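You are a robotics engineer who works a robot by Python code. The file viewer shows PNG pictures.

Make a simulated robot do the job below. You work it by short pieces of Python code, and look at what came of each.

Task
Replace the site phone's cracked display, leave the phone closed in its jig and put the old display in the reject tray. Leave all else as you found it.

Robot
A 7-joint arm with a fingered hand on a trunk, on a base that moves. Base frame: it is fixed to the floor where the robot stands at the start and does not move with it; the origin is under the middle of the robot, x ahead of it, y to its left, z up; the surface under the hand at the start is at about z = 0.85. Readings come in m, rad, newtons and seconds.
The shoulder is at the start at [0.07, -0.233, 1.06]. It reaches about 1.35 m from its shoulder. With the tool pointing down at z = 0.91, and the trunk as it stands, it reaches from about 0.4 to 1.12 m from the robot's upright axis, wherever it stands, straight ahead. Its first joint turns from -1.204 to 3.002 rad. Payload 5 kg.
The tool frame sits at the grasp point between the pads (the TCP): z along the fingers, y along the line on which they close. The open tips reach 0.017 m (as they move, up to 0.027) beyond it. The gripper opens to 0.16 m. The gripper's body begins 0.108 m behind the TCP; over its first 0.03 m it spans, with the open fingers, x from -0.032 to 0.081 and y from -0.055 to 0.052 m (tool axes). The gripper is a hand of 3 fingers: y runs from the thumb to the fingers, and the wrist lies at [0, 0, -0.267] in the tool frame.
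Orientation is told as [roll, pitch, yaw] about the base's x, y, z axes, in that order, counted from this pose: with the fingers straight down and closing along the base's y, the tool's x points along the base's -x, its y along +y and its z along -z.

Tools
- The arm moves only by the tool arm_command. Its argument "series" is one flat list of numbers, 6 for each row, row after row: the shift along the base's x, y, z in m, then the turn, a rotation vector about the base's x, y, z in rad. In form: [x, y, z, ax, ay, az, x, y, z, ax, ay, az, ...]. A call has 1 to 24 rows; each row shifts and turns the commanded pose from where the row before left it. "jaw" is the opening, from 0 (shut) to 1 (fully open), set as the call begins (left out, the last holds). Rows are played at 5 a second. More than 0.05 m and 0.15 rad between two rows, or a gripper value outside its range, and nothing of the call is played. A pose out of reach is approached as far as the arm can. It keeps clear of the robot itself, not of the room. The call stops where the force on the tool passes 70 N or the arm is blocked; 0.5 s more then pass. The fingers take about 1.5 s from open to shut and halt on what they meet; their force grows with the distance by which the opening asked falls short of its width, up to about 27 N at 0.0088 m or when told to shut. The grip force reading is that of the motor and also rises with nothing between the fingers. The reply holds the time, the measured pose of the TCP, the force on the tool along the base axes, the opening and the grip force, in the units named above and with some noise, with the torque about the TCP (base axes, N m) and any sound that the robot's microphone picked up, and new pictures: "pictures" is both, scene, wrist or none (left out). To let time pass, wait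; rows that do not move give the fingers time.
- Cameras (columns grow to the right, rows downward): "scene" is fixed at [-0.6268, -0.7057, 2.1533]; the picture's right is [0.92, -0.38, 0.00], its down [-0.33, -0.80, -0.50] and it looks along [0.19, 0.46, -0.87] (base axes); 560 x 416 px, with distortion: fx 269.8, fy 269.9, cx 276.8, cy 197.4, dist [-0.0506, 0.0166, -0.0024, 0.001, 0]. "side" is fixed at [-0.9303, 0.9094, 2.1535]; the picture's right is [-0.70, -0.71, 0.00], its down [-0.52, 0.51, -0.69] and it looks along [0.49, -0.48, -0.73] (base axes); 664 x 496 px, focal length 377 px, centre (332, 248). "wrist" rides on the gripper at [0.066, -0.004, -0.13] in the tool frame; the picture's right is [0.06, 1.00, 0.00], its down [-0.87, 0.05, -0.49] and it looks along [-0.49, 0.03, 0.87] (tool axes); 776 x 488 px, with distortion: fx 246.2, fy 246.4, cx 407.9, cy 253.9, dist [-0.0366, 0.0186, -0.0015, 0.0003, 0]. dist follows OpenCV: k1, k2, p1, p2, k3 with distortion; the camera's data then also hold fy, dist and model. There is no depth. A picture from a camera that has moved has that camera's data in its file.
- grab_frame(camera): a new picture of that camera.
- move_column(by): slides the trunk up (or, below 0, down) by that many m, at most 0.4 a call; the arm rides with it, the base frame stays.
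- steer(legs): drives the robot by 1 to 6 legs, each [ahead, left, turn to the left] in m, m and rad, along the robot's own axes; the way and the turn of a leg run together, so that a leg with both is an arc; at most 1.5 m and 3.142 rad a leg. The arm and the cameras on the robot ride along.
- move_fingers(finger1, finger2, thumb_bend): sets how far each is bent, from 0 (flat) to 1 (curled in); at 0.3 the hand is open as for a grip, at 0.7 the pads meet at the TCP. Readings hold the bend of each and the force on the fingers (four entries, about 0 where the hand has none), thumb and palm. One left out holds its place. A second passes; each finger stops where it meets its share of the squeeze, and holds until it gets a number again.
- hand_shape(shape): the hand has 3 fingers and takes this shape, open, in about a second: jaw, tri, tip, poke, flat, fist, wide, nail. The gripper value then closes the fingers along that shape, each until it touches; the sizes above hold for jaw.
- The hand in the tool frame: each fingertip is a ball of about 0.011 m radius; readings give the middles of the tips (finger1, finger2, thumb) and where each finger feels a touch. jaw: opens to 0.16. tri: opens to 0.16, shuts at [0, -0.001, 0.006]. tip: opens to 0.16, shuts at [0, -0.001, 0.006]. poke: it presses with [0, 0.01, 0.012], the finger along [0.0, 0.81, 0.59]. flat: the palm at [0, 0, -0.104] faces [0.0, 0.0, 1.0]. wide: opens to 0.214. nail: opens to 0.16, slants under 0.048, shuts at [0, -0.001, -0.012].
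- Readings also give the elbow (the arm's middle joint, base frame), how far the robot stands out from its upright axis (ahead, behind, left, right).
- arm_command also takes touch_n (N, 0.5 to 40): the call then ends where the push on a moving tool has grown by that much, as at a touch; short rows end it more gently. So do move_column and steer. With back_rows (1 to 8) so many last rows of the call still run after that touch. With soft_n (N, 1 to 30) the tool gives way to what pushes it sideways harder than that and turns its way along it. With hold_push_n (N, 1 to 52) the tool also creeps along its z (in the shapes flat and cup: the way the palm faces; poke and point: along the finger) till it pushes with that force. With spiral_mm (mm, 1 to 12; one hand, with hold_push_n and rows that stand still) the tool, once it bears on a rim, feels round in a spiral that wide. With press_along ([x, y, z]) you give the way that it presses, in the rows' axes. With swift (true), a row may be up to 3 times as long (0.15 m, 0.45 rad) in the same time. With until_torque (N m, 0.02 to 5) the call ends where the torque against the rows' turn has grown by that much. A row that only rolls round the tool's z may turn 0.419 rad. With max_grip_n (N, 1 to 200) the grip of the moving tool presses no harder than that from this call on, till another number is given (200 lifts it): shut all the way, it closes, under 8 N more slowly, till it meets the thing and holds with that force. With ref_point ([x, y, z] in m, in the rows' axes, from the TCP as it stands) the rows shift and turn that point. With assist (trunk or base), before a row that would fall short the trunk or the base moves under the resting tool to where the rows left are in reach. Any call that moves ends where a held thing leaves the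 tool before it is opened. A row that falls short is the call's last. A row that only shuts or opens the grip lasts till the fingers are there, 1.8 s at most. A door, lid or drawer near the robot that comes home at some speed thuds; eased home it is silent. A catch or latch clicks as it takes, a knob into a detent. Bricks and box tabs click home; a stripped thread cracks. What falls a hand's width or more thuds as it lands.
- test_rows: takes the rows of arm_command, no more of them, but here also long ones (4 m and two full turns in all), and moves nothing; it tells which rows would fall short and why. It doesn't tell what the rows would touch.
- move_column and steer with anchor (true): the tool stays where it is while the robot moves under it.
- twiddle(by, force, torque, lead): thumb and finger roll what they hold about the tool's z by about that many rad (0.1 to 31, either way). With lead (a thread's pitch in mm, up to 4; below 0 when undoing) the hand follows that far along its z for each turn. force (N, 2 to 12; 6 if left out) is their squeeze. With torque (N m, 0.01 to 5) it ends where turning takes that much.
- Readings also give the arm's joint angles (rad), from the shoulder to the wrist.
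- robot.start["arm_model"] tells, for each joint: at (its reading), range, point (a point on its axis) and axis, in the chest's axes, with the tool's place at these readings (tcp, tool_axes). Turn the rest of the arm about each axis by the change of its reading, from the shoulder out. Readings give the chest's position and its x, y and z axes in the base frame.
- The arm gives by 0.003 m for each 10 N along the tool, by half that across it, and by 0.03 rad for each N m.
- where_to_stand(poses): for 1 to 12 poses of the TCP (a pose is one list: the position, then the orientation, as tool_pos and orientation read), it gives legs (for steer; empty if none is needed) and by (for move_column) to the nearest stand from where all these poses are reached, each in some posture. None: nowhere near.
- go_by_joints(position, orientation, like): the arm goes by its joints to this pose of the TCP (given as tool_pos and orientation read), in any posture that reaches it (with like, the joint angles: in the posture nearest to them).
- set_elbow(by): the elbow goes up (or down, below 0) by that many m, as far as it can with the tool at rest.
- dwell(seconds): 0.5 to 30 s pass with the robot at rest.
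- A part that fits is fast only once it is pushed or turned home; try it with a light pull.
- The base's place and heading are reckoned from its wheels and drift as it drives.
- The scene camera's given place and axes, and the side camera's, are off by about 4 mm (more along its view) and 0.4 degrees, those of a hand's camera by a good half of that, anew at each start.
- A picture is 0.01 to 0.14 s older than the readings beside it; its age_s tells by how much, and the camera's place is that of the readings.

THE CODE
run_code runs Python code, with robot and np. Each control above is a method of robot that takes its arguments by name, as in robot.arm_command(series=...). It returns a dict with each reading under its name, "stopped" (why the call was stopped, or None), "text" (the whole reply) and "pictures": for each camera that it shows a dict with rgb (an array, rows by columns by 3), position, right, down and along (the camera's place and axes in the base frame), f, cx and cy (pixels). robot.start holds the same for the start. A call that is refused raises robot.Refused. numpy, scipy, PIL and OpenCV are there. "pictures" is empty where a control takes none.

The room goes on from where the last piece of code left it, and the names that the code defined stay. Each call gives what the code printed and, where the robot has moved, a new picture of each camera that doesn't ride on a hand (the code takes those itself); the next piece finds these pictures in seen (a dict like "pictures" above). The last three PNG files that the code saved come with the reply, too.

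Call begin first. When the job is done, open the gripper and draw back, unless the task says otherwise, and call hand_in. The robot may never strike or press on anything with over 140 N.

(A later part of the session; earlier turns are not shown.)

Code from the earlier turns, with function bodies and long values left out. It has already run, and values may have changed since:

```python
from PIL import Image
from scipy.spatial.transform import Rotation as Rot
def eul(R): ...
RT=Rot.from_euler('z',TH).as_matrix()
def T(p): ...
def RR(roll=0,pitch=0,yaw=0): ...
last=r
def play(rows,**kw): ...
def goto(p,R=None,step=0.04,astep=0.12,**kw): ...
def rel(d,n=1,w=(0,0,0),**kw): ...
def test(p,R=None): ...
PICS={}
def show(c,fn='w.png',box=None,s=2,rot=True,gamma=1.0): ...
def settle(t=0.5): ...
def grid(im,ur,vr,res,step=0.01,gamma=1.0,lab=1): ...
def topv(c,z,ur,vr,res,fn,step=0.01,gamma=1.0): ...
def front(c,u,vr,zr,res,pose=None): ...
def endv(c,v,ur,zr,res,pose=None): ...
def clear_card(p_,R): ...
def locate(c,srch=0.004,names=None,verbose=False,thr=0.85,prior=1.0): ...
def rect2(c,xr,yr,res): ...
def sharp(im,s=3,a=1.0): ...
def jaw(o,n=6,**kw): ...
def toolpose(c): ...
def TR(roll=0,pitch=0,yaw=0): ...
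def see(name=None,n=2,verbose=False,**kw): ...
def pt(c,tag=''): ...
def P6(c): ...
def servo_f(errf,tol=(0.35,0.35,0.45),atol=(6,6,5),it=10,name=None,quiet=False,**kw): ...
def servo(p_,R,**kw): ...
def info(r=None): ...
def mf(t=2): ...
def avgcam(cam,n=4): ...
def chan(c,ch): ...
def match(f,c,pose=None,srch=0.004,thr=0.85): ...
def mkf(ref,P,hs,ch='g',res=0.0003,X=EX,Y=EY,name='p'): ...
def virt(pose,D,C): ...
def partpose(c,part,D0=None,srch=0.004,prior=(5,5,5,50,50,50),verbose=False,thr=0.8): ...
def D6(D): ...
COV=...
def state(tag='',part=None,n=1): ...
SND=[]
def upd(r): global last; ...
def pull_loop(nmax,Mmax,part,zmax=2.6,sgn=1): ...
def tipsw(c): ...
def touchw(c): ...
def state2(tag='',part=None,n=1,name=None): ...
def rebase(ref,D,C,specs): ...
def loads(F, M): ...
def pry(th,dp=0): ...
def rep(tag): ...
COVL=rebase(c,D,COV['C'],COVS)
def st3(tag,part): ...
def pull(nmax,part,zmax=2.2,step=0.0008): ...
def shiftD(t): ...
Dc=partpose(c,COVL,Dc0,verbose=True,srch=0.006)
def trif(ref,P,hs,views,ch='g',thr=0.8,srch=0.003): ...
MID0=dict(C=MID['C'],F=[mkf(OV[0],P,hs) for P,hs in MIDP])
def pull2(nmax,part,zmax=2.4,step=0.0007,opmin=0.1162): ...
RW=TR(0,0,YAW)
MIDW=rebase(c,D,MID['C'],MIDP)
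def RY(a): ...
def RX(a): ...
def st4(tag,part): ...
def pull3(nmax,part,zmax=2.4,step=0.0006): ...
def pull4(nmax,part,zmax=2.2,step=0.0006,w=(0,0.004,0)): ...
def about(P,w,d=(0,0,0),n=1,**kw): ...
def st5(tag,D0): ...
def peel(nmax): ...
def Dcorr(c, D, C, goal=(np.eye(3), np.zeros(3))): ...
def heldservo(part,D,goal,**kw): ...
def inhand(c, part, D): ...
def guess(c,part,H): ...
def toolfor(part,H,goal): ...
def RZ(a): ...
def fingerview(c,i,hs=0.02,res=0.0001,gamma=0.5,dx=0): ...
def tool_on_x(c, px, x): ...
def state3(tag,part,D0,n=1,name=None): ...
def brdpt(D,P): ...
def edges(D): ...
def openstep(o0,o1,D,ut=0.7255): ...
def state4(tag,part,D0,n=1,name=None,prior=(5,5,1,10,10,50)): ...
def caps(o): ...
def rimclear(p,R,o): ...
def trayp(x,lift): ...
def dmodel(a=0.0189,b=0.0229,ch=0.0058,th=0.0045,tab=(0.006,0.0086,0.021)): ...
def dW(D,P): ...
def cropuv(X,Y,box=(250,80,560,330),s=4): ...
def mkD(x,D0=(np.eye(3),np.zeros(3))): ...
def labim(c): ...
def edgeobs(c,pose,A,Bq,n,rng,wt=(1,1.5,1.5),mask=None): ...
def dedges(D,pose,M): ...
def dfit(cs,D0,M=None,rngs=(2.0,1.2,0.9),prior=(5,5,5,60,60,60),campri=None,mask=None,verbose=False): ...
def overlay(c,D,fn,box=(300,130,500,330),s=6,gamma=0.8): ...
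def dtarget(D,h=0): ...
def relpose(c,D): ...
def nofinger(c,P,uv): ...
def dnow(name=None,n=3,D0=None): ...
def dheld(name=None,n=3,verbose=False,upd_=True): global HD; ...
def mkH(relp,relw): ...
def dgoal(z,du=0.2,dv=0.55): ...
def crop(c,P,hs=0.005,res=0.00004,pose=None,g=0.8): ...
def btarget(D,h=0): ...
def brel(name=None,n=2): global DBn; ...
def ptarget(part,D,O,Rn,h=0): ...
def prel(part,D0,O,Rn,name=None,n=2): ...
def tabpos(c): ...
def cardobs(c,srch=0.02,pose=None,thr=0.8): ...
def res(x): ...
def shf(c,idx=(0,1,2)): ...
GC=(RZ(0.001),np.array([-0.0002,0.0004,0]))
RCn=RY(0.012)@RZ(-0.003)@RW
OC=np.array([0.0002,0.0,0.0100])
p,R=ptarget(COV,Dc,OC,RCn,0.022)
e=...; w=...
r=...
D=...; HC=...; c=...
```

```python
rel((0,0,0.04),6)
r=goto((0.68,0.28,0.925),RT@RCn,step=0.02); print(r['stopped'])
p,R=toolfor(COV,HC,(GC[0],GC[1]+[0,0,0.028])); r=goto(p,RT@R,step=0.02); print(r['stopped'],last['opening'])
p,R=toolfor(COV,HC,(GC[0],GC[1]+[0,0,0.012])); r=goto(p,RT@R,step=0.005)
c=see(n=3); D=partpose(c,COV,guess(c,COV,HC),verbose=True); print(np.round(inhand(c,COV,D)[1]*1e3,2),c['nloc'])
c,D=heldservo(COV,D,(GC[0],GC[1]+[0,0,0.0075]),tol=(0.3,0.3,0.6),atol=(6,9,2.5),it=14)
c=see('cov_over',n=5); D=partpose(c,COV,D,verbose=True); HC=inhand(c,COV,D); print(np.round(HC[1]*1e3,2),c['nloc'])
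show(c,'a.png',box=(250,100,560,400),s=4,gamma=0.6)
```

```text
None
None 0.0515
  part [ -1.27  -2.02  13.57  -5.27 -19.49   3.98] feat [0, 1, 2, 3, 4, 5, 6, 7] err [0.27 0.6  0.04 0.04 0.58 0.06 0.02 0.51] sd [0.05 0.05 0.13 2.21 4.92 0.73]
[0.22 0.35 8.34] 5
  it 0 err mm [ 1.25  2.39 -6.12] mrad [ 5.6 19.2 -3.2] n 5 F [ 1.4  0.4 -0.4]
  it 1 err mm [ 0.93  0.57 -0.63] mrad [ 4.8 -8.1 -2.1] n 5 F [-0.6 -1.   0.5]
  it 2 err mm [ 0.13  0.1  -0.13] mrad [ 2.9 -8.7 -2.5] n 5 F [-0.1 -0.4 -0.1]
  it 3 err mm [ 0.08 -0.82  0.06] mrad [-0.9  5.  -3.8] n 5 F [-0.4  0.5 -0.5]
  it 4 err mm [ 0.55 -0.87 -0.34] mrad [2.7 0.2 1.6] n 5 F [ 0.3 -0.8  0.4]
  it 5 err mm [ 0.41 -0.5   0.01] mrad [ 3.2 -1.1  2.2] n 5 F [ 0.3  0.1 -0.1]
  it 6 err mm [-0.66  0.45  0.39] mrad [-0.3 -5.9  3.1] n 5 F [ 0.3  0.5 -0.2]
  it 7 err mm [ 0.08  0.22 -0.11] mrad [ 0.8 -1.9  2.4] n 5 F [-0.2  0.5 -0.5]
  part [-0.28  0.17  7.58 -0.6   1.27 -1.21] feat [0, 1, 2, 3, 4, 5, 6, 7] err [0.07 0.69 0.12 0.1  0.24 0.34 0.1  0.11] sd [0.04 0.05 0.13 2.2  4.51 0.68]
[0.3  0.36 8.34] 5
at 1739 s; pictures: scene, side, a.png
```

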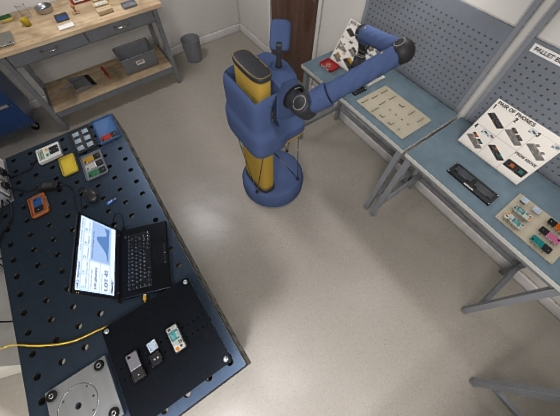

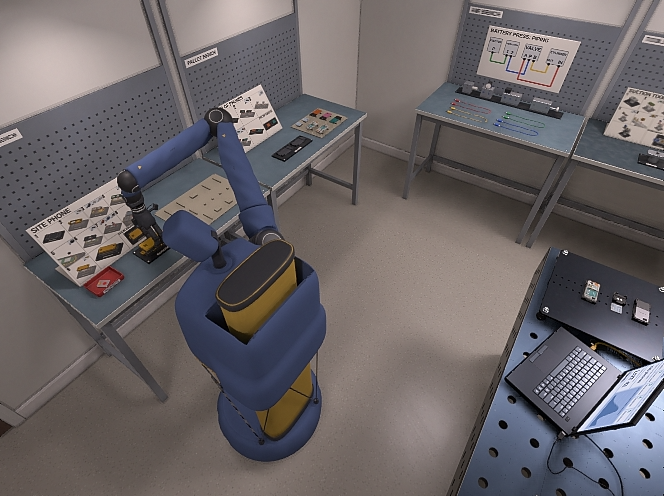

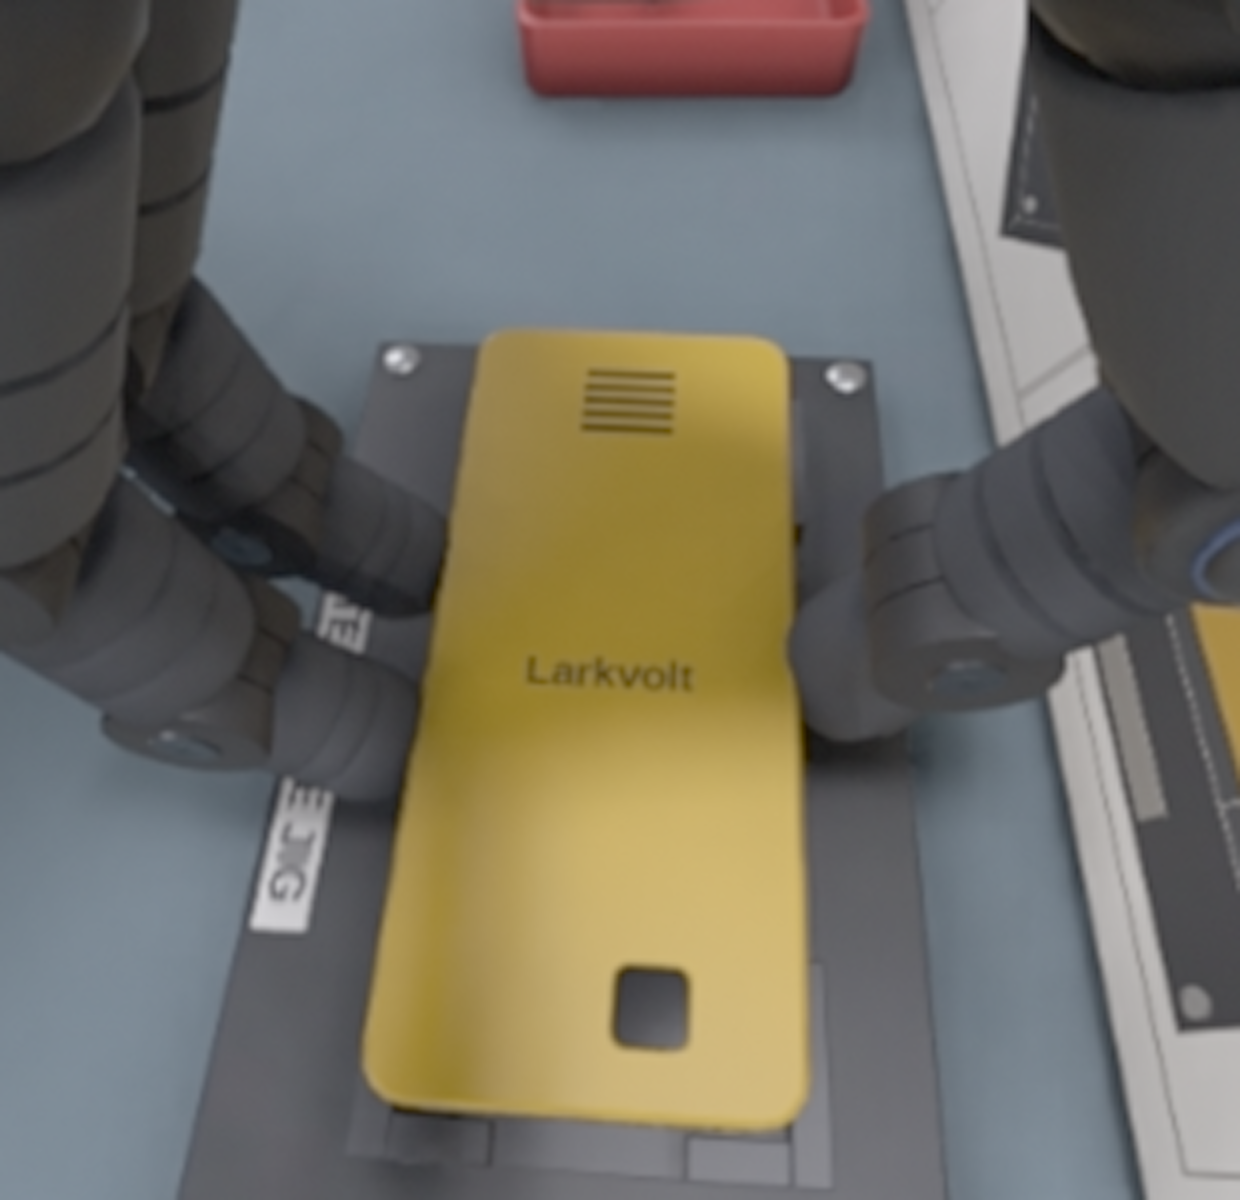

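```python
F0=mf(2); print(F0); g=D6(D); n0=len(SND)
for i in range(20):
    e=np.array([-0.2-g[0],0.4-g[1]])*1e-3
    off=np.abs(e).max()>0.0004 and 4.0<g[2]<5.8
    rel((e[0]*0.6,e[1]*0.6,-0.0002 if off else -0.0007),1)
    F=mf(0.7)-F0; c=see(n=2); D=partpose(c,COV,D); g=D6(D); print(i,'F',np.round(F,1),'M',np.round(T(last['moment']),2),'cov',np.round(g,2),last['finger forces'][:2],last['finger forces'][4],np.round(inhand(c,COV,D)[1]*1e3,1))
    if F[2]>1.3 or abs(g[3])>12: break
show(c,'a.png',box=(250,100,560,400),s=4,gamma=0.6)
```

```text
[ 0.0253 -0.0766 -0.04  ]
0 F [-0.3 -0.  -0.4] M [-0.   -0.01 -0.01] cov [-0.98  0.31  6.38  1.32 -0.98 -1.18] [3.7, 3.6] 7.3 [0.3 0.3 8.3]
1 F [ 0.1 -0.  -0.2] M [-0.02  0.02  0.  ] cov [-0.81 -0.08  6.14  0.9   0.71 -1.42] [3.6, 3.6] 7.3 [0.3 0.4 8.2]
2 F [0.3 0.2 0.2] M [0.02 0.01 0.01] cov [-0.11  0.4   5.92 10.69  1.23 -0.82] [3.6, 3.6] 7.4 [0.2 0.4 8.1]
3 F [-0.  -0.1 -0. ] M [ 0.04 -0.02 -0.01] cov [ 0.11  0.    5.53 11.35 -1.09 -1.43] [3.6, 3.6] 7.3 [0.2 0.4 8.1]
4 F [-0.2  0.1  0.1] M [ 0.    0.02 -0.01] cov [ 0.11  0.01  5.53 11.5  -1.04 -1.2 ] [3.6, 3.6] 7.4 [0.2 0.4 8.1]
5 F [ 0.   0.1 -0. ] M [-0.01 -0.04 -0.01] cov [ 0.19 -0.3   4.14 10.38  3.08 -1.29] [3.7, 3.6] 7.2 [0.2 0.4 8.1]
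6 F [ 0.4 -0.2  0. ] M [0.   0.01 0.03] cov [-0.49  0.66  3.57  6.42 -0.85  0.25] [3.7, 3.7] 7.3 [0.3 0.4 8. ]
7 F [-0.3  0.  -0.1] M [-0.01 -0.01  0.01] cov [ 0.24  0.76  2.8   6.94 10.02 -0.82] [3.7, 3.7] 7.3 [0.3 0.4 8.1]
8 F [-0.2 -0.2  0.1] M [ 0.01  0.01 -0.03] cov [-0.3   0.72  2.59  6.38 -9.21 -0.84] [3.7, 3.7] 7.2 [0.3 0.3 8. ]
9 F [ 0.3 -0.  -0.2] M [ 0.02 -0.02 -0.01] cov [-0.21  0.26  1.89  7.84 -3.24 -0.76] [3.6, 3.6] 7.3 [0.3 0.4 8.1]
10 F [0.2 0.  0. ] M [-0.01 -0.01 -0.02] cov [-0.06 -0.1   0.64  3.64 -2.52 -0.14] [3.7, 3.6] 7.2 [0.3 0.4 8. ]
11 F [-0.1  0.2  0.7] M [-0.03  0.02  0.  ] cov [-0.08  0.39  0.39 -0.77 -1.21 -1.29] [3.6, 3.6] 7.2 [0.3 0.4 7.9]
12 F [ 0.6 -0.4  1.8] M [-0.02 -0.05  0.02] cov [-0.26  0.69  0.42 -2.14 -2.22 -0.7 ] [3.5, 3.4] 7.4 [0.4 0.5 7.7]
at 1763 s; pictures: scene, side, a.png
```

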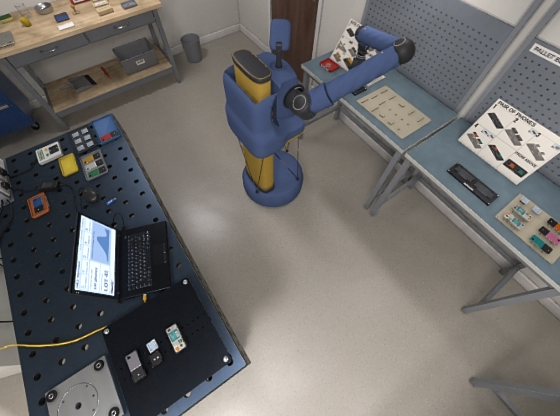

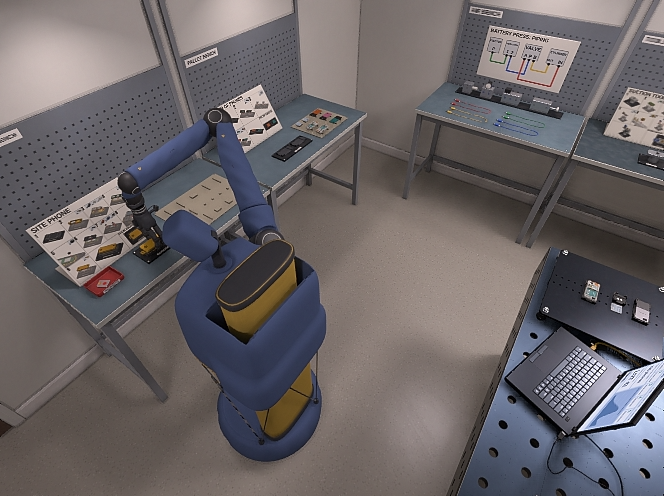

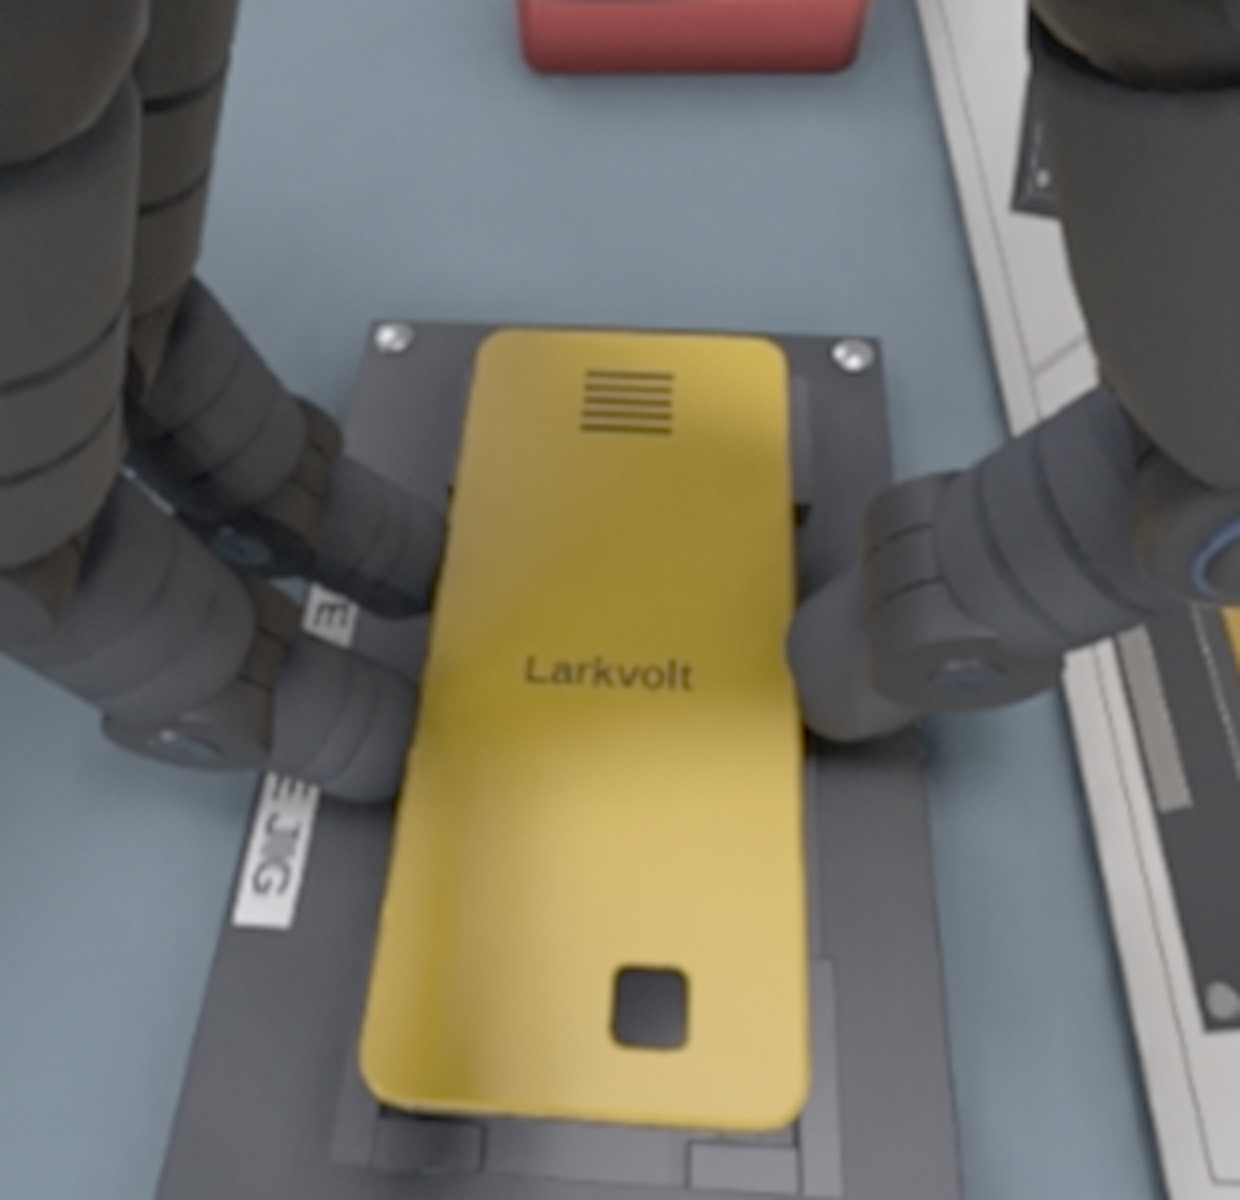

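```python
n0=len(SND)
for i in range(10):
    e=np.array([-0.2-g[0],0.4-g[1]])*1e-3
    rel((e[0]*0.3,e[1]*0.3,-0.0007),1)
    F=mf(0.7)-F0; c=see(n=2); D=partpose(c,COV,D); g=D6(D); print(i,'F',np.round(F,1),'cov',np.round(g,2),last['finger forces'][:2],last['finger forces'][4],np.round(inhand(c,COV,D)[1]*1e3,1))
    if F[2]>9.5 or len(SND)>n0: break
```

```text
0 F [-0.   0.5  3. ] cov [-0.24  0.69  0.48 -2.24 -1.72 -0.9 ] [3.6, 3.6] 7.3 [0.3 0.6 7.4]
  >> 1764.8 ['heard: snap']
1 F [-0.  -0.2  5.1] cov [-0.1   0.35  0.45 -2.11 -2.48 -0.28] [3.8, 3.8] 7.5 [0.4 0.6 7. ]
at 1766 s; pictures: scene, side
```

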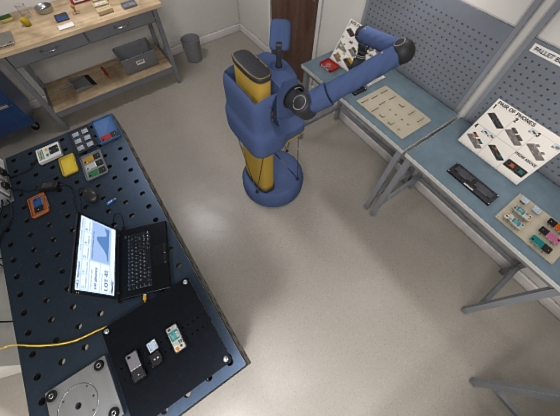

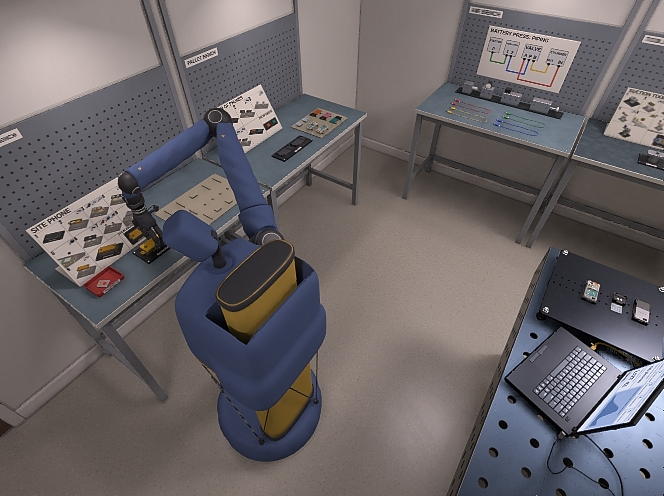

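```python
for i in range(4):
    rel((0,0,-0.0008),1); F=mf(0.6)-F0; print('press',np.round(F,1))
    if F[2]>9: break
for i in range(8):
    rel((0,0,0.001),1); F=mf(0.5)-F0
    if F[2]<2.5: break
jaw(0.064,6)
c=servo((0.6622,0.5163,0.8948),RCn,quiet=True,tol=(0.5,0.6,0.4))
c=see('cov_back',n=5); D=partpose(c,COV,verbose=True); Fe=mf(2); print('empty',Fe)
play([[0]*6]*6,jaw=0.0,max_grip_n=6); F,c,D=state3('shut',COV,D)
for i in range(5):
    rel((0,0,0.0009),1); F,c,D=state3('up%d'%i,COV,D,n=2)
    if D[1][2]>0.0018: break
print('hanging load',mf(3)-Fe)
```

```text
press [ 1.1 -1.1  6.9]
press [ 0.4 -3.   8.1]
press [ 0.3 -3.1  7.9]
press [ 1.5 -2.2  9.5]
  it 7 err mm [-0.31 -0.57  0.38] mrad [-1.7  5.4 -3.7] n 5 F [ 0.3 -0.7  0.3]
  part [-0.16  0.42  0.45 -1.28 -5.84  2.27] feat [0, 1, 2, 3, 4, 5, 6, 7] err [0.04 0.04 0.12 0.04 0.15 0.05 0.05 0.1 ] sd [0.04 0.04 0.11 1.77 3.58 0.56]
empty [ 0.1318  0.1467 -0.16  ]
shut F [0.1 0.  0.1] tool [662.5 516.9 894.3] [ 0.006 -0.002  1.575] part [ 0.1  0.4  0.5 -2.3 -3.6  3.5] ff [2.5, 2.4, 4.8] open 0.0527 
      tips [[625.6, 501.5, 889.0], [624.7, 531.1, 889.8], [700.9, 517.2, 889.7]] touch [[634.2, 502.0, 889.4], [634.8, 531.6, 889.9], [690.4, 517.4, 889.6]]
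up0 F [-0.1 -0.2 -0.1] tool [662.7 516.4 894.5] [ 0.007 -0.002  1.574] part [ 0.2 -0.   0.6 -2.  -2.6  3. ] ff [2.5, 2.4, 4.8] open 0.0527 
      tips [[625.8, 501.1, 889.3], [624.9, 530.7, 890.1], [701.0, 516.8, 890.0]] touch [[634.9, 502.1, 889.4], [635.4, 531.4, 889.7], [689.9, 515.4, 889.9]]
up1 F [ 0.   0.1 -0.4] tool [662.1 516.3 896. ] [ 0.006 -0.002  1.574] part [-0.3 -0.2  2.  -0.2  2.1  1.9] ff [2.4, 2.4, 4.8] open 0.0527 
      tips [[625.2, 501.0, 890.7], [624.4, 530.5, 891.6], [700.5, 516.6, 891.5]] touch [[633.9, 501.0, 891.9], [634.9, 531.7, 891.1], [690.0, 517.0, 892.0]]
hanging load [-0.0493 -0.092   0.21  ]
at 1794 s; pictures: scene, side
```

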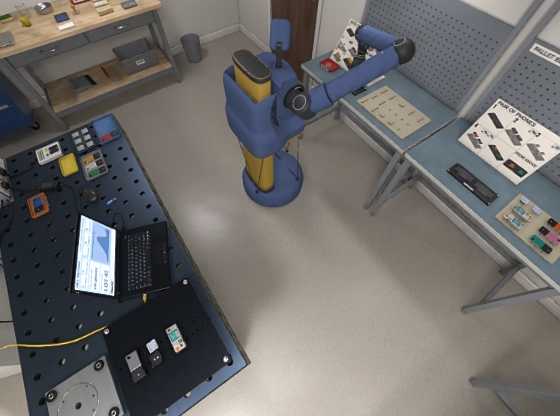

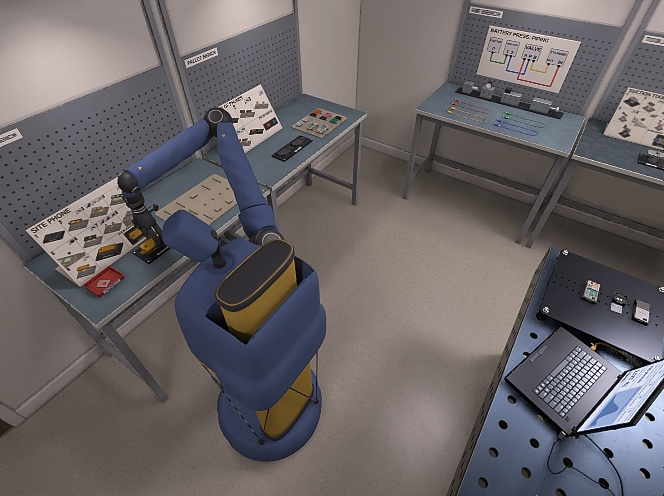

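```python
print(SND)
g=D6(D)
for i in range(8):
    e=np.array([-0.2-g[0],0.4-g[1]])*1e-3
    rel((e[0]*0.5,e[1]*0.5,-0.0006),1)
    F=mf(0.7)-F0; c=see(n=2); D=partpose(c,COV,D); g=D6(D); print(i,'F',np.round(F,1),'cov',np.round(g,2),np.round(inhand(c,COV,D)[1]*1e3,1))
    if F[2]>1.3: break
jaw(0.066,6); rel((0,0,0.035),4)
upd(robot.hand_shape(shape='wide'))
for k in ('ph1','k7'):
    Rt,p_=toolpose(PICS[k]); print(k,np.round(p_,4),np.round(eul(Rt),3))
goto((0.66,0.51,0.95),RR(0,0,0.8)); goto((0.68,0.51,0.94),RR(0,0,0))
goto((0.657,0.502,0.934),RR(0,-0.75,0)); q2=see('q2',n=6,verbose=True)
goto((0.68,0.51,0.945),RR(0,0,0))
partpose(q2,COV,verbose=True); partpose(PICS['ph1'],COV,verbose=True)
ims=[front(PICS[k],0.634,(0.445,0.60),(0.864,0.902),0.00011) for k in ('ph1','q2')]; Image.fromarray(np.clip(255*(np.clip(np.vstack(ims),0,255)/255)**0.55,0,255).astype(np.uint8)).save('a.png')
```

```text
[(594.4, ['heard: pop']), (885.7, ['out of reach, approached as far as the arm can: row 4 (row 4: joint 3, 4 at its end (1 is at the shoulder); short by 0.008 m and 0.052 rad)']), (983.0, ['heard: pop']), (1641.0, ['heard: snap']), (1764.8, ['heard: snap'])]
0 F [-0.1  0.2  0. ] cov [-0.31 -0.15  1.93  0.06  2.12  1.83] [ 0.4  0.1 10.1]
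1 F [-0.3 -0.3  0.1] cov [ -0.4    0.55   1.11 -11.19  -7.67   3.13] [ 0.6  0.  10.2]
2 F [ 0.  -0.2  0.1] cov [-0.22  0.28  0.54 -2.26 -5.28  3.51] [ 0.5  0.1 10.1]
3 F [ 0.2 -0.   0.3] cov [-0.22  0.28  0.54 -2.15 -5.46  3.67] [ 0.5  0.1 10.1]
4 F [ 0.7 -0.8  1.3] cov [-0.12  0.39  0.46 -1.89 -6.6   2.01] [ 0.7 -0.   9.7]
5 F [ 0.6 -0.9  1.2] cov [-0.17  0.38  0.5  -2.03 -6.63  2.04] [ 0.7 -0.   9.7]
6 F [-0.1 -1.6  3. ] cov [-0.16  0.4   0.48 -2.38 -4.81  2.45] [ 0.8 -0.1  9.2]
ph1 [0.6568 0.5017 0.9345] [-0.003 -0.745 -0.002]
k7 [0.6616 0.5012 0.94  ] [-0.002 -0.596 -0.003]
loc n 5 med 0.06 d [ 0.91  0.35 -0.29  0.21  0.74  1.23] sd [0.2  0.2  0.17 1.28 1.06 0.99] ['lab', 'sFR']
  part [ 0.09  0.75 -0.33 10.38  6.86 12.89] feat [1, 2, 3, 6] err [0.02 0.05 0.38 0.02] sd [0.21 0.07 0.14 2.43 5.86 2.62]
  part [ 1.42  0.23 -1.   -3.16 15.9   1.  ] feat [2, 3, 6, 7] err [0.06 0.32 0.02 0.01] sd [0.2  0.07 0.15 1.58 3.73 1.95]
at 1818 s; pictures: scene, side, a.png
```

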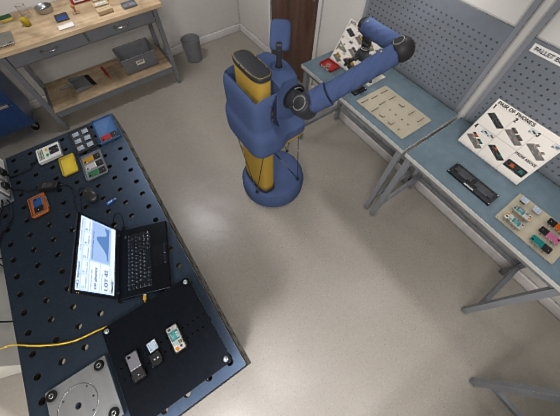

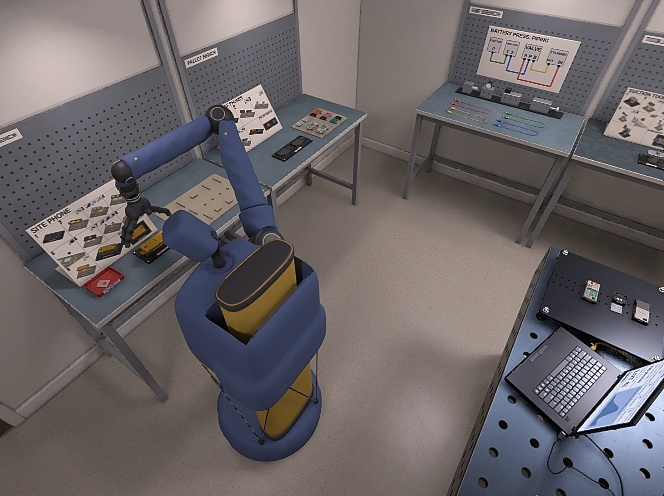

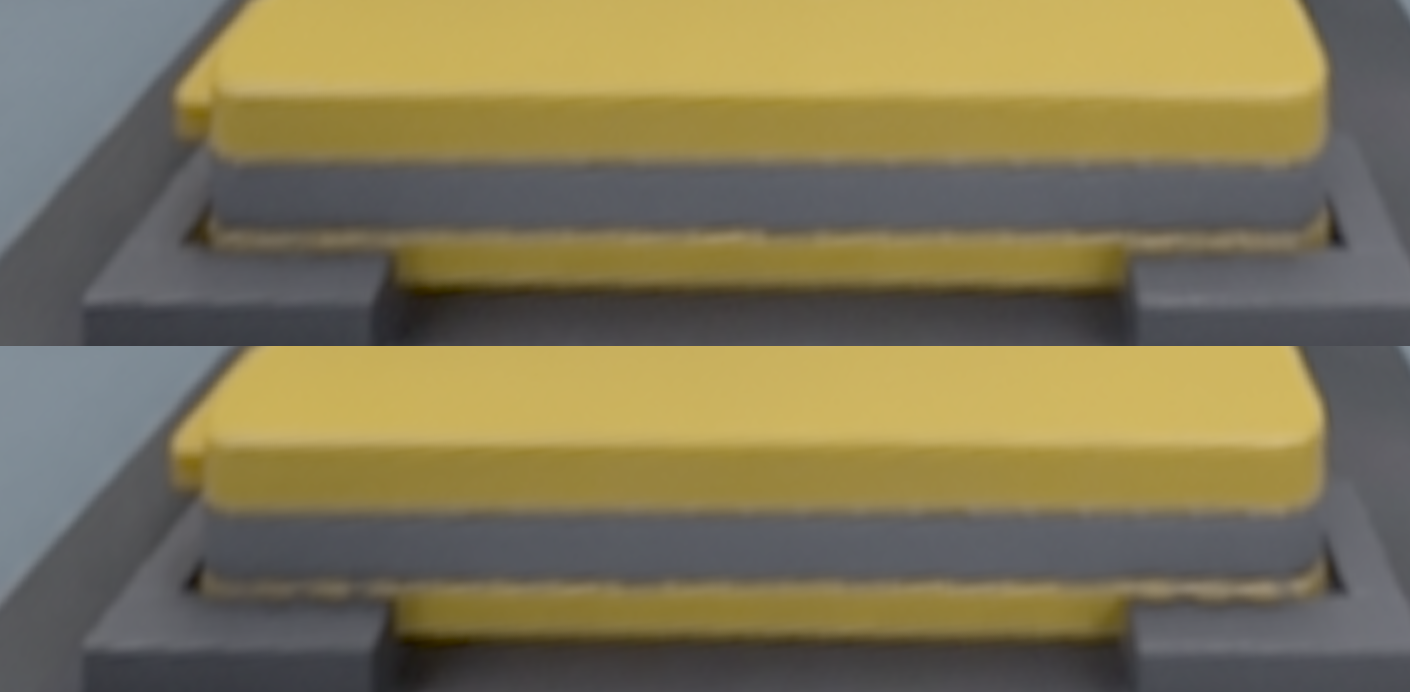

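```python
upd(robot.hand_shape(shape='jaw')); jaw(0.012,8)
goto((0.6622,0.516,0.925),RR(0,0,0))
c=servo((0.6622,0.516,0.9125),TR(0.03,0,0),quiet=True,tol=(1,1,0.8),atol=(10,10,15))
Fe=mf(1); n0=len(SND)
for i in range(24):
    r=rel((0,0,-0.001),1); F=mf(0.5)-Fe; print(i,'F',np.round(F,1),'M',np.round(T(last['moment']),2),last['finger forces'][:2],last['finger forces'][4],last['opening'])
    if F[2]>22 or r['stopped'] or (len(SND)>n0 and F[2]>14): break
```

```text
it 2 err mm [-0.28 -0.13  0.67] mrad [-1.6 -2.5  5.2] n 6 F [ 0.  -0.8 -0.4]
0 F [ 0.2 -0.2  0.2] M [-0.01 -0.02  0.01] [0.0, 0.0] 0.0 0.0125
1 F [ 0.1 -0.1  0.1] M [-0.    0.03  0.  ] [0.1, 0.0] 0.1 0.0125
2 F [-0.3 -0.4  2.4] M [-0.08  0.05  0.  ] [0.1, 0.0] 3.9 0.0115
3 F [ 0.6 -0.3  6.2] M [-0.08  0.01  0.04] [0.0, 0.0] 4.4 0.0126
4 F [1.7 0.3 7.3] M [-0.12 -0.03  0.02] [0.1, 0.0] 7.1 0.0116
5 F [-0.7  0.3  8.1] M [-0.11  0.   -0.03] [0.0, 0.0] 8.0 0.0115
6 F [-0.5 -0.2 12.5] M [-0.26  0.01  0.02] [0.0, 0.1] 13.3 0.0114
7 F [-1.2  0.2 13.7] M [-0.25  0.01 -0.03] [0.0, 0.0] 13.1 0.0114
8 F [ 0.5 -0.4 15.7] M [-0.31 -0.02 -0.02] [0.0, 0.0] 15.4 0.0116
9 F [ 0.2 -0.2 17.3] M [-0.38  0.    0.02] [0.0, 0.0] 17.5 0.0123
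10 F [-2.1 -0.6 20.9] M [-0.43  0.04 -0.06] [0.0, 0.0] 20.9 0.0113
11 F [-0.8 -2.1 23.7] M [-0.45 -0.    0.04] [0.1, 0.0] 23.2 0.0114
at 1839 s; pictures: scene, side
```

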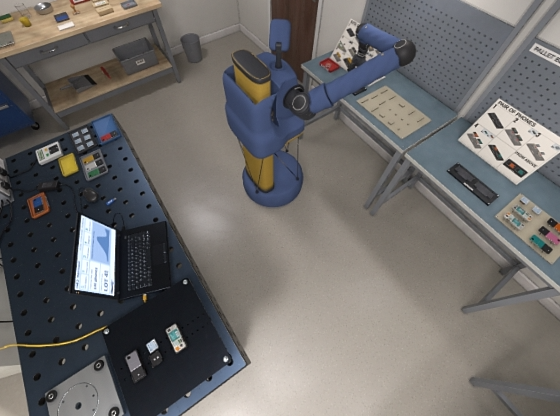

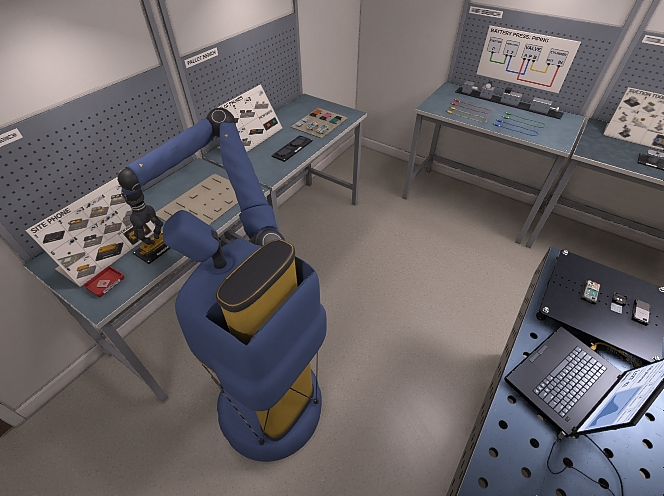

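```python
rel((0,0,0.014),5)
for k,M in (('cov_open',COV),('midw_open',MIDW),('o0',MID0)):
    c=dict(PICS[k]); c.pop('pose'); locate(c); print(k,'without card landmarks',np.round(D6(partpose(c,M)),2),c['nloc'])
n0=len(SND)
def pressat(u,v,Fmax,R=TR(0.06,0,0)):
    p=np.array([u,v+0.0185,0.9135]); goto(p+[0,0,0.003],RT@R); goto(p,RT@R); Fe=mf(0.6); out=[]
    for i in range(16):
        r=rel((0,0,-0.0013),1); F=mf(0.5)-Fe; out.append(round(F[2],1))
        if F[2]>Fmax or r['stopped']: break
    c=see(n=1); print((u,v),out,'touch',touchw(c)); rel((0,0,0.0013*len(out)),4)
pressat(0.6622,0.560,14); pressat(0.6622,0.472,14); pressat(0.6622,0.518,14)
```

```text
cov_open without card landmarks [ 0.17 -0.12  0.41 -0.43 -1.52 -1.54] 5
midw_open without card landmarks [ 0.09 -0.13  0.26 -0.17  0.45  2.4 ] 5
o0 without card landmarks [ 0.18 -0.12  0.44 -1.73  1.94  0.31] 8
(0.6622, 0.56) [np.float64(-0.1), np.float64(2.2), np.float64(6.7), np.float64(9.2), np.float64(12.7), np.float64(15.1)] touch [None, None, [661.1, 559.2, 892.1]]
(0.6622, 0.472) [np.float64(0.2), np.float64(1.1), np.float64(3.1), np.float64(6.0), np.float64(9.6), np.float64(12.4), np.float64(15.5)] touch [None, None, [661.9, 470.7, 892.5]]
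(0.6622, 0.518) [np.float64(-0.2), np.float64(1.2), np.float64(4.8), np.float64(7.2), np.float64(11.0), np.float64(12.4), np.float64(16.5)] touch [None, None, [662.0, 517.8, 891.6]]
at 1872 s; pictures: scene, side
```

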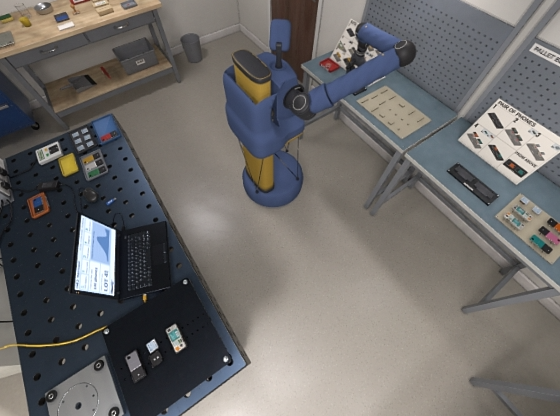

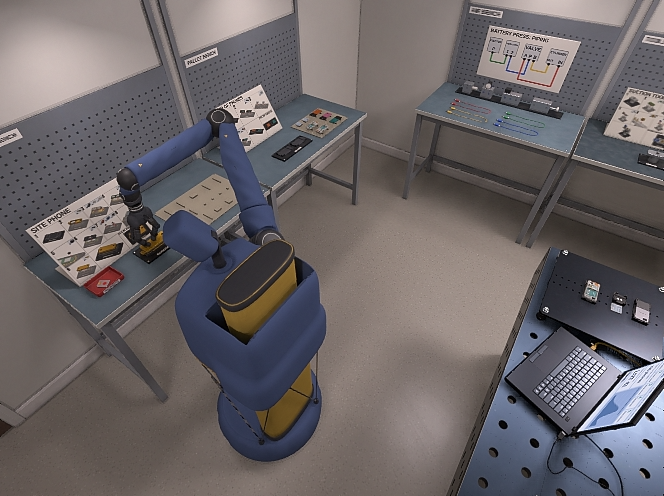

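```python
r=robot.grab_frame(camera='wrist'); print(r['text'])
goto((0.6622,0.516,0.935),RR(0,0,0)); jaw(0.066,8)
goto((0.6622,0.516,0.925),RT@RCn); goto((0.6622,0.5163,0.897),RT@RCn,step=0.008)
c=servo((0.6622,0.5163,0.8948),RCn,quiet=True,tol=(0.5,0.6,0.5))
c=see('cov_back2',n=5); D=partpose(c,COV,verbose=True); Fe=mf(5); print('empty',Fe)
play([[0]*6]*6,jaw=0.0,max_grip_n=6); F,c,D=state3('shut',COV,D)
for i in range(6):
    rel((0,0,0.0009),1); F,c,D=state3('up%d'%i,COV,D,n=2)
    if D[1][2]>0.0028: break
print('hanging load',mf(5)-Fe)
c=see('cov_lift2',n=4); show(c,'a.png',box=(330,100,480,160),s=8,gamma=0.5); show(PICS['cov_back2'],'b.png',box=(330,100,480,160),s=8,gamma=0.5)
```

```text
taken
  it 3 err mm [ 0.22 -0.3  -0.06] mrad [ 1.3 -1.6  1.9] n 5 F [ 0.3 -1.2 -0.2]
  part [ 0.17  0.36  0.44 -1.81 -4.58  5.12] feat [0, 1, 2, 3, 4, 5, 6, 7] err [0.08 0.07 0.11 0.07 0.11 0.11 0.07 0.02] sd [0.04 0.04 0.1  1.72 3.57 0.56]
empty [-0.1493 -0.082   0.    ]
shut F [ 0.8 -0.  -0.6] tool [662.1 516.6 894.5] [0.014 0.001 1.569] part [-0.3  0.3  0.5 -2.6 -7.6  3.1] ff [2.5, 2.7, 5.8] open 0.0525 
      tips [[624.1, 501.0, 889.9], [624.2, 531.5, 889.9], [699.9, 516.1, 889.5]] touch [[633.5, 501.7, 890.1], [634.4, 531.6, 889.7], [690.0, 516.8, 890.3]]
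up0 F [ 0.  -0.5  0.3] tool [662.3 516.2 894.8] [0.014 0.001 1.569] part [-0.2 -0.   0.7 -2.  -6.3  2.5] ff [2.6, 2.8, 5.5] open 0.0525 
      tips [[624.3, 500.6, 890.2], [624.3, 531.1, 890.2], [700.1, 515.7, 889.8]] touch [[634.3, 501.5, 890.2], [633.9, 530.9, 890.4], [689.8, 516.6, 890.4]]
up1 F [ 1.3  0.2 -0.4] tool [661.8 516.3 895. ] [0.012 0.001 1.569] part [ -0.4   0.1   0.9  -3.6 -10.8   2.8] ff [2.4, 2.4, 6.1] open 0.0525 
      tips [[623.8, 500.8, 890.4], [623.9, 531.3, 890.3], [699.7, 515.8, 890.1]] touch [[633.6, 501.6, 890.0], [634.4, 531.3, 890.7], [690.1, 516.1, 890.6]]
up2 F [ 1.6 -0.5 -0.1] tool [661.6 516.  896.6] [0.01  0.    1.569] part [ -0.5  -0.2   2.4  -2.9 -12.4   2.5] ff [2.3, 2.3, 6.3] open 0.0525 
      tips [[625.2, 500.9, 891.6], [625.3, 531.2, 892.2], [699.4, 515.5, 891.7]] touch [[635.5, 500.8, 891.4], [632.9, 531.4, 892.1], [689.4, 515.7, 891.6]]
up3 F [ 1.5  0.  -2. ] tool [661.6 515.8 897.9] [0.011 0.    1.568] part [ -0.5  -0.3   3.7   1.3 -11.1   2.2] ff [2.4, 2.5, 6.0] open 0.0526 
      tips [[625.2, 500.7, 892.9], [625.4, 531.0, 893.5], [699.4, 515.3, 893.0]] touch [[635.0, 500.7, 892.9], [633.9, 530.6, 893.3], [690.7, 516.1, 893.3]]
hanging load [ 1.1006  0.1442 -1.55  ]
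at 1904 s; pictures: scene, side, a.png, b.png
```

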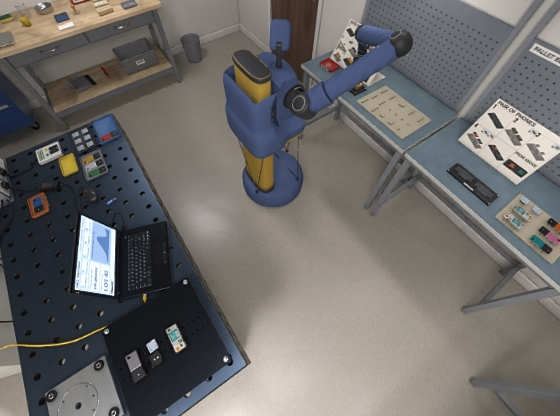

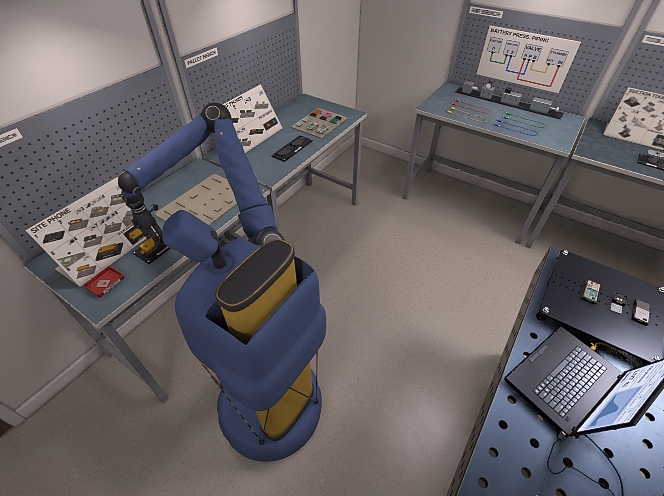

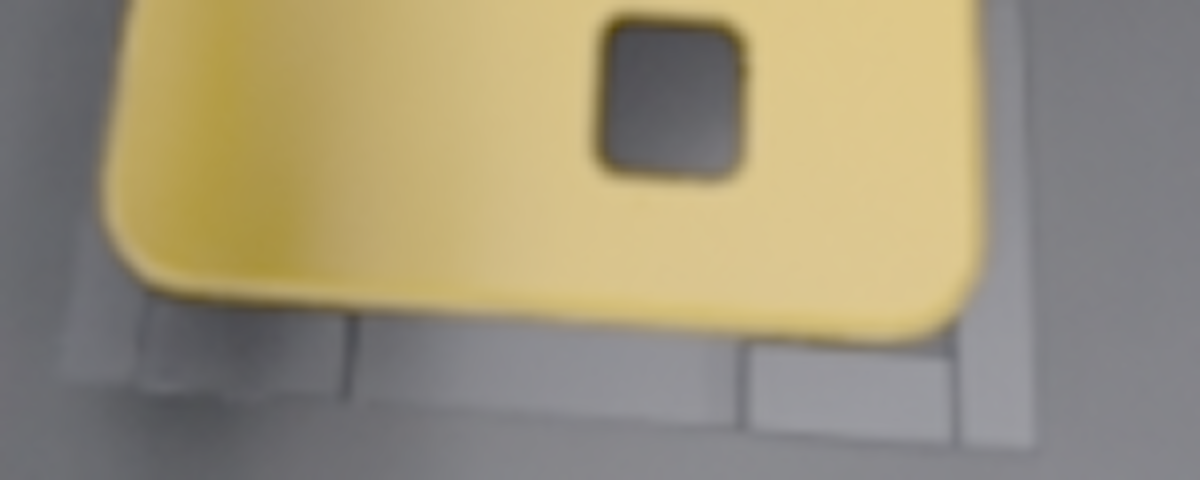

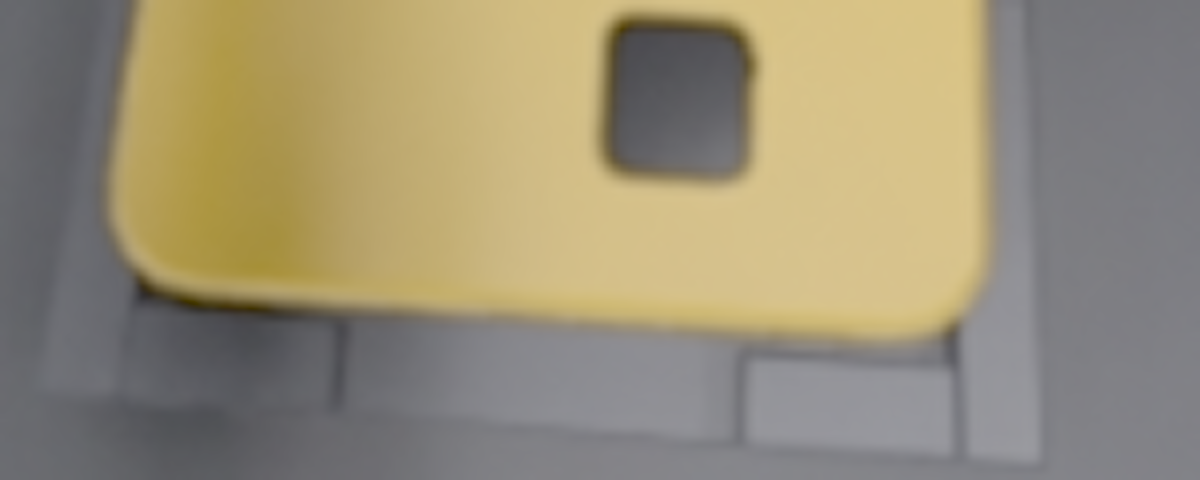

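```python
for k in ['cov_g1','cov_g2','cov_l1','tab0','cov_l2','len0','len1','len2','len3','pop1']:
    c=PICS[k]; Rt,p_=toolpose(c); M=COV if abs(eul(Rt)[2])>1 else COVL; Dk=None
    for z0 in (0,0.003,0.006,0.010):
        try: Dk=partpose(c,M,(np.eye(3),np.array([0,0,z0])),srch=0.005)
        except Exception: Dk=None
        if Dk is not None: break
    L=c.get('last',{})
    print(k,L.get('time_s'),np.round(p_,4),np.round(eul(Rt),3),None if Dk is None else np.round(D6(Dk),1),'F',L.get('mean force'),L.get('opening'))
show(PICS['cov_l1'],'a.png',box=(250,100,560,400),s=3,gamma=0.6); show(PICS['len2'],'b.png',box=(250,100,560,400),s=3,gamma=0.6); show(PICS['cov_lift2'],'c.png',box=(250,100,560,400),s=3,gamma=0.6)
```

```text
cov_g1 275.4 [0.6622 0.516  0.893 ] [0.004 0.    1.577] [-0.1 -0.   0.1 -0.6 -1.5  0.6] F [0.41, 0.23, 0.21] 0.0521
cov_g2 277.0 [0.6621 0.516  0.8928] [0.003 0.    1.577] [-0.3 -0.   0.1 -0.7 -3.7  0.5] F [0.13, -0.06, -0.08] 0.0518
cov_l1 285.5 [0.6619 0.5166 0.9   ] [ 0.002 -0.     1.577] [ -0.5   0.6   7.2  -1.7 -10.5   0.9] F [-0.08, 0.01, -1.79] 0.0517
tab0 320.4 [0.6726 0.6001 0.9339] [-0.004 -1.049  0.   ] [-0.5  0.5  0.  -1.2 -0.2 -1.4] F [0.24, -0.06, -0.09] 0.2135
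cov_l2 352.2 [0.6624 0.5162 0.898 ] [-0.005 -0.001  1.573] [ -0.3  -0.    2.7 -14.9  -9.4   0.2] F [-0.07, 0.09, -1.64] 0.0523
len0 444.0 [0.6694 0.5148 0.9388] [-0.002  0.001  0.008] [-0.2  1.   0.2 -1.5 -4.6  0.6] F [-0.35, 0.42, -0.18] 0.1591
len1 463.4 [0.6695 0.5168 0.8902] [0.003 0.004 0.001] [ 0.1  0.8 -0.2  0.  10.4  3.4] F [-0.44, 0.13, 1.41] 0.1468
len2 470.2 [0.6703 0.5159 0.8899] [0.011 0.006 0.001] [ 0.1 -0.1 -0.3 -3.4  6.4  1.6] F [-0.5, 1.56, 3.87] 0.146
len3 567.3 [0.662  0.5157 0.8913] [0.    0.006 0.003] [-0.2 -0.   0.   0.  -0.1  1.2] F [-0.2, -0.18, -0.1] 0.1396
pop1 607.0 [0.6635 0.5154 0.8964] [0.    0.003 0.008] [ 0.2 -0.7  3.6  7.6 -2.6  3.5] F [-0.31, 0.12, 0.34] 0.1208
at 1904 s; pictures: a.png, b.png, c.png
```

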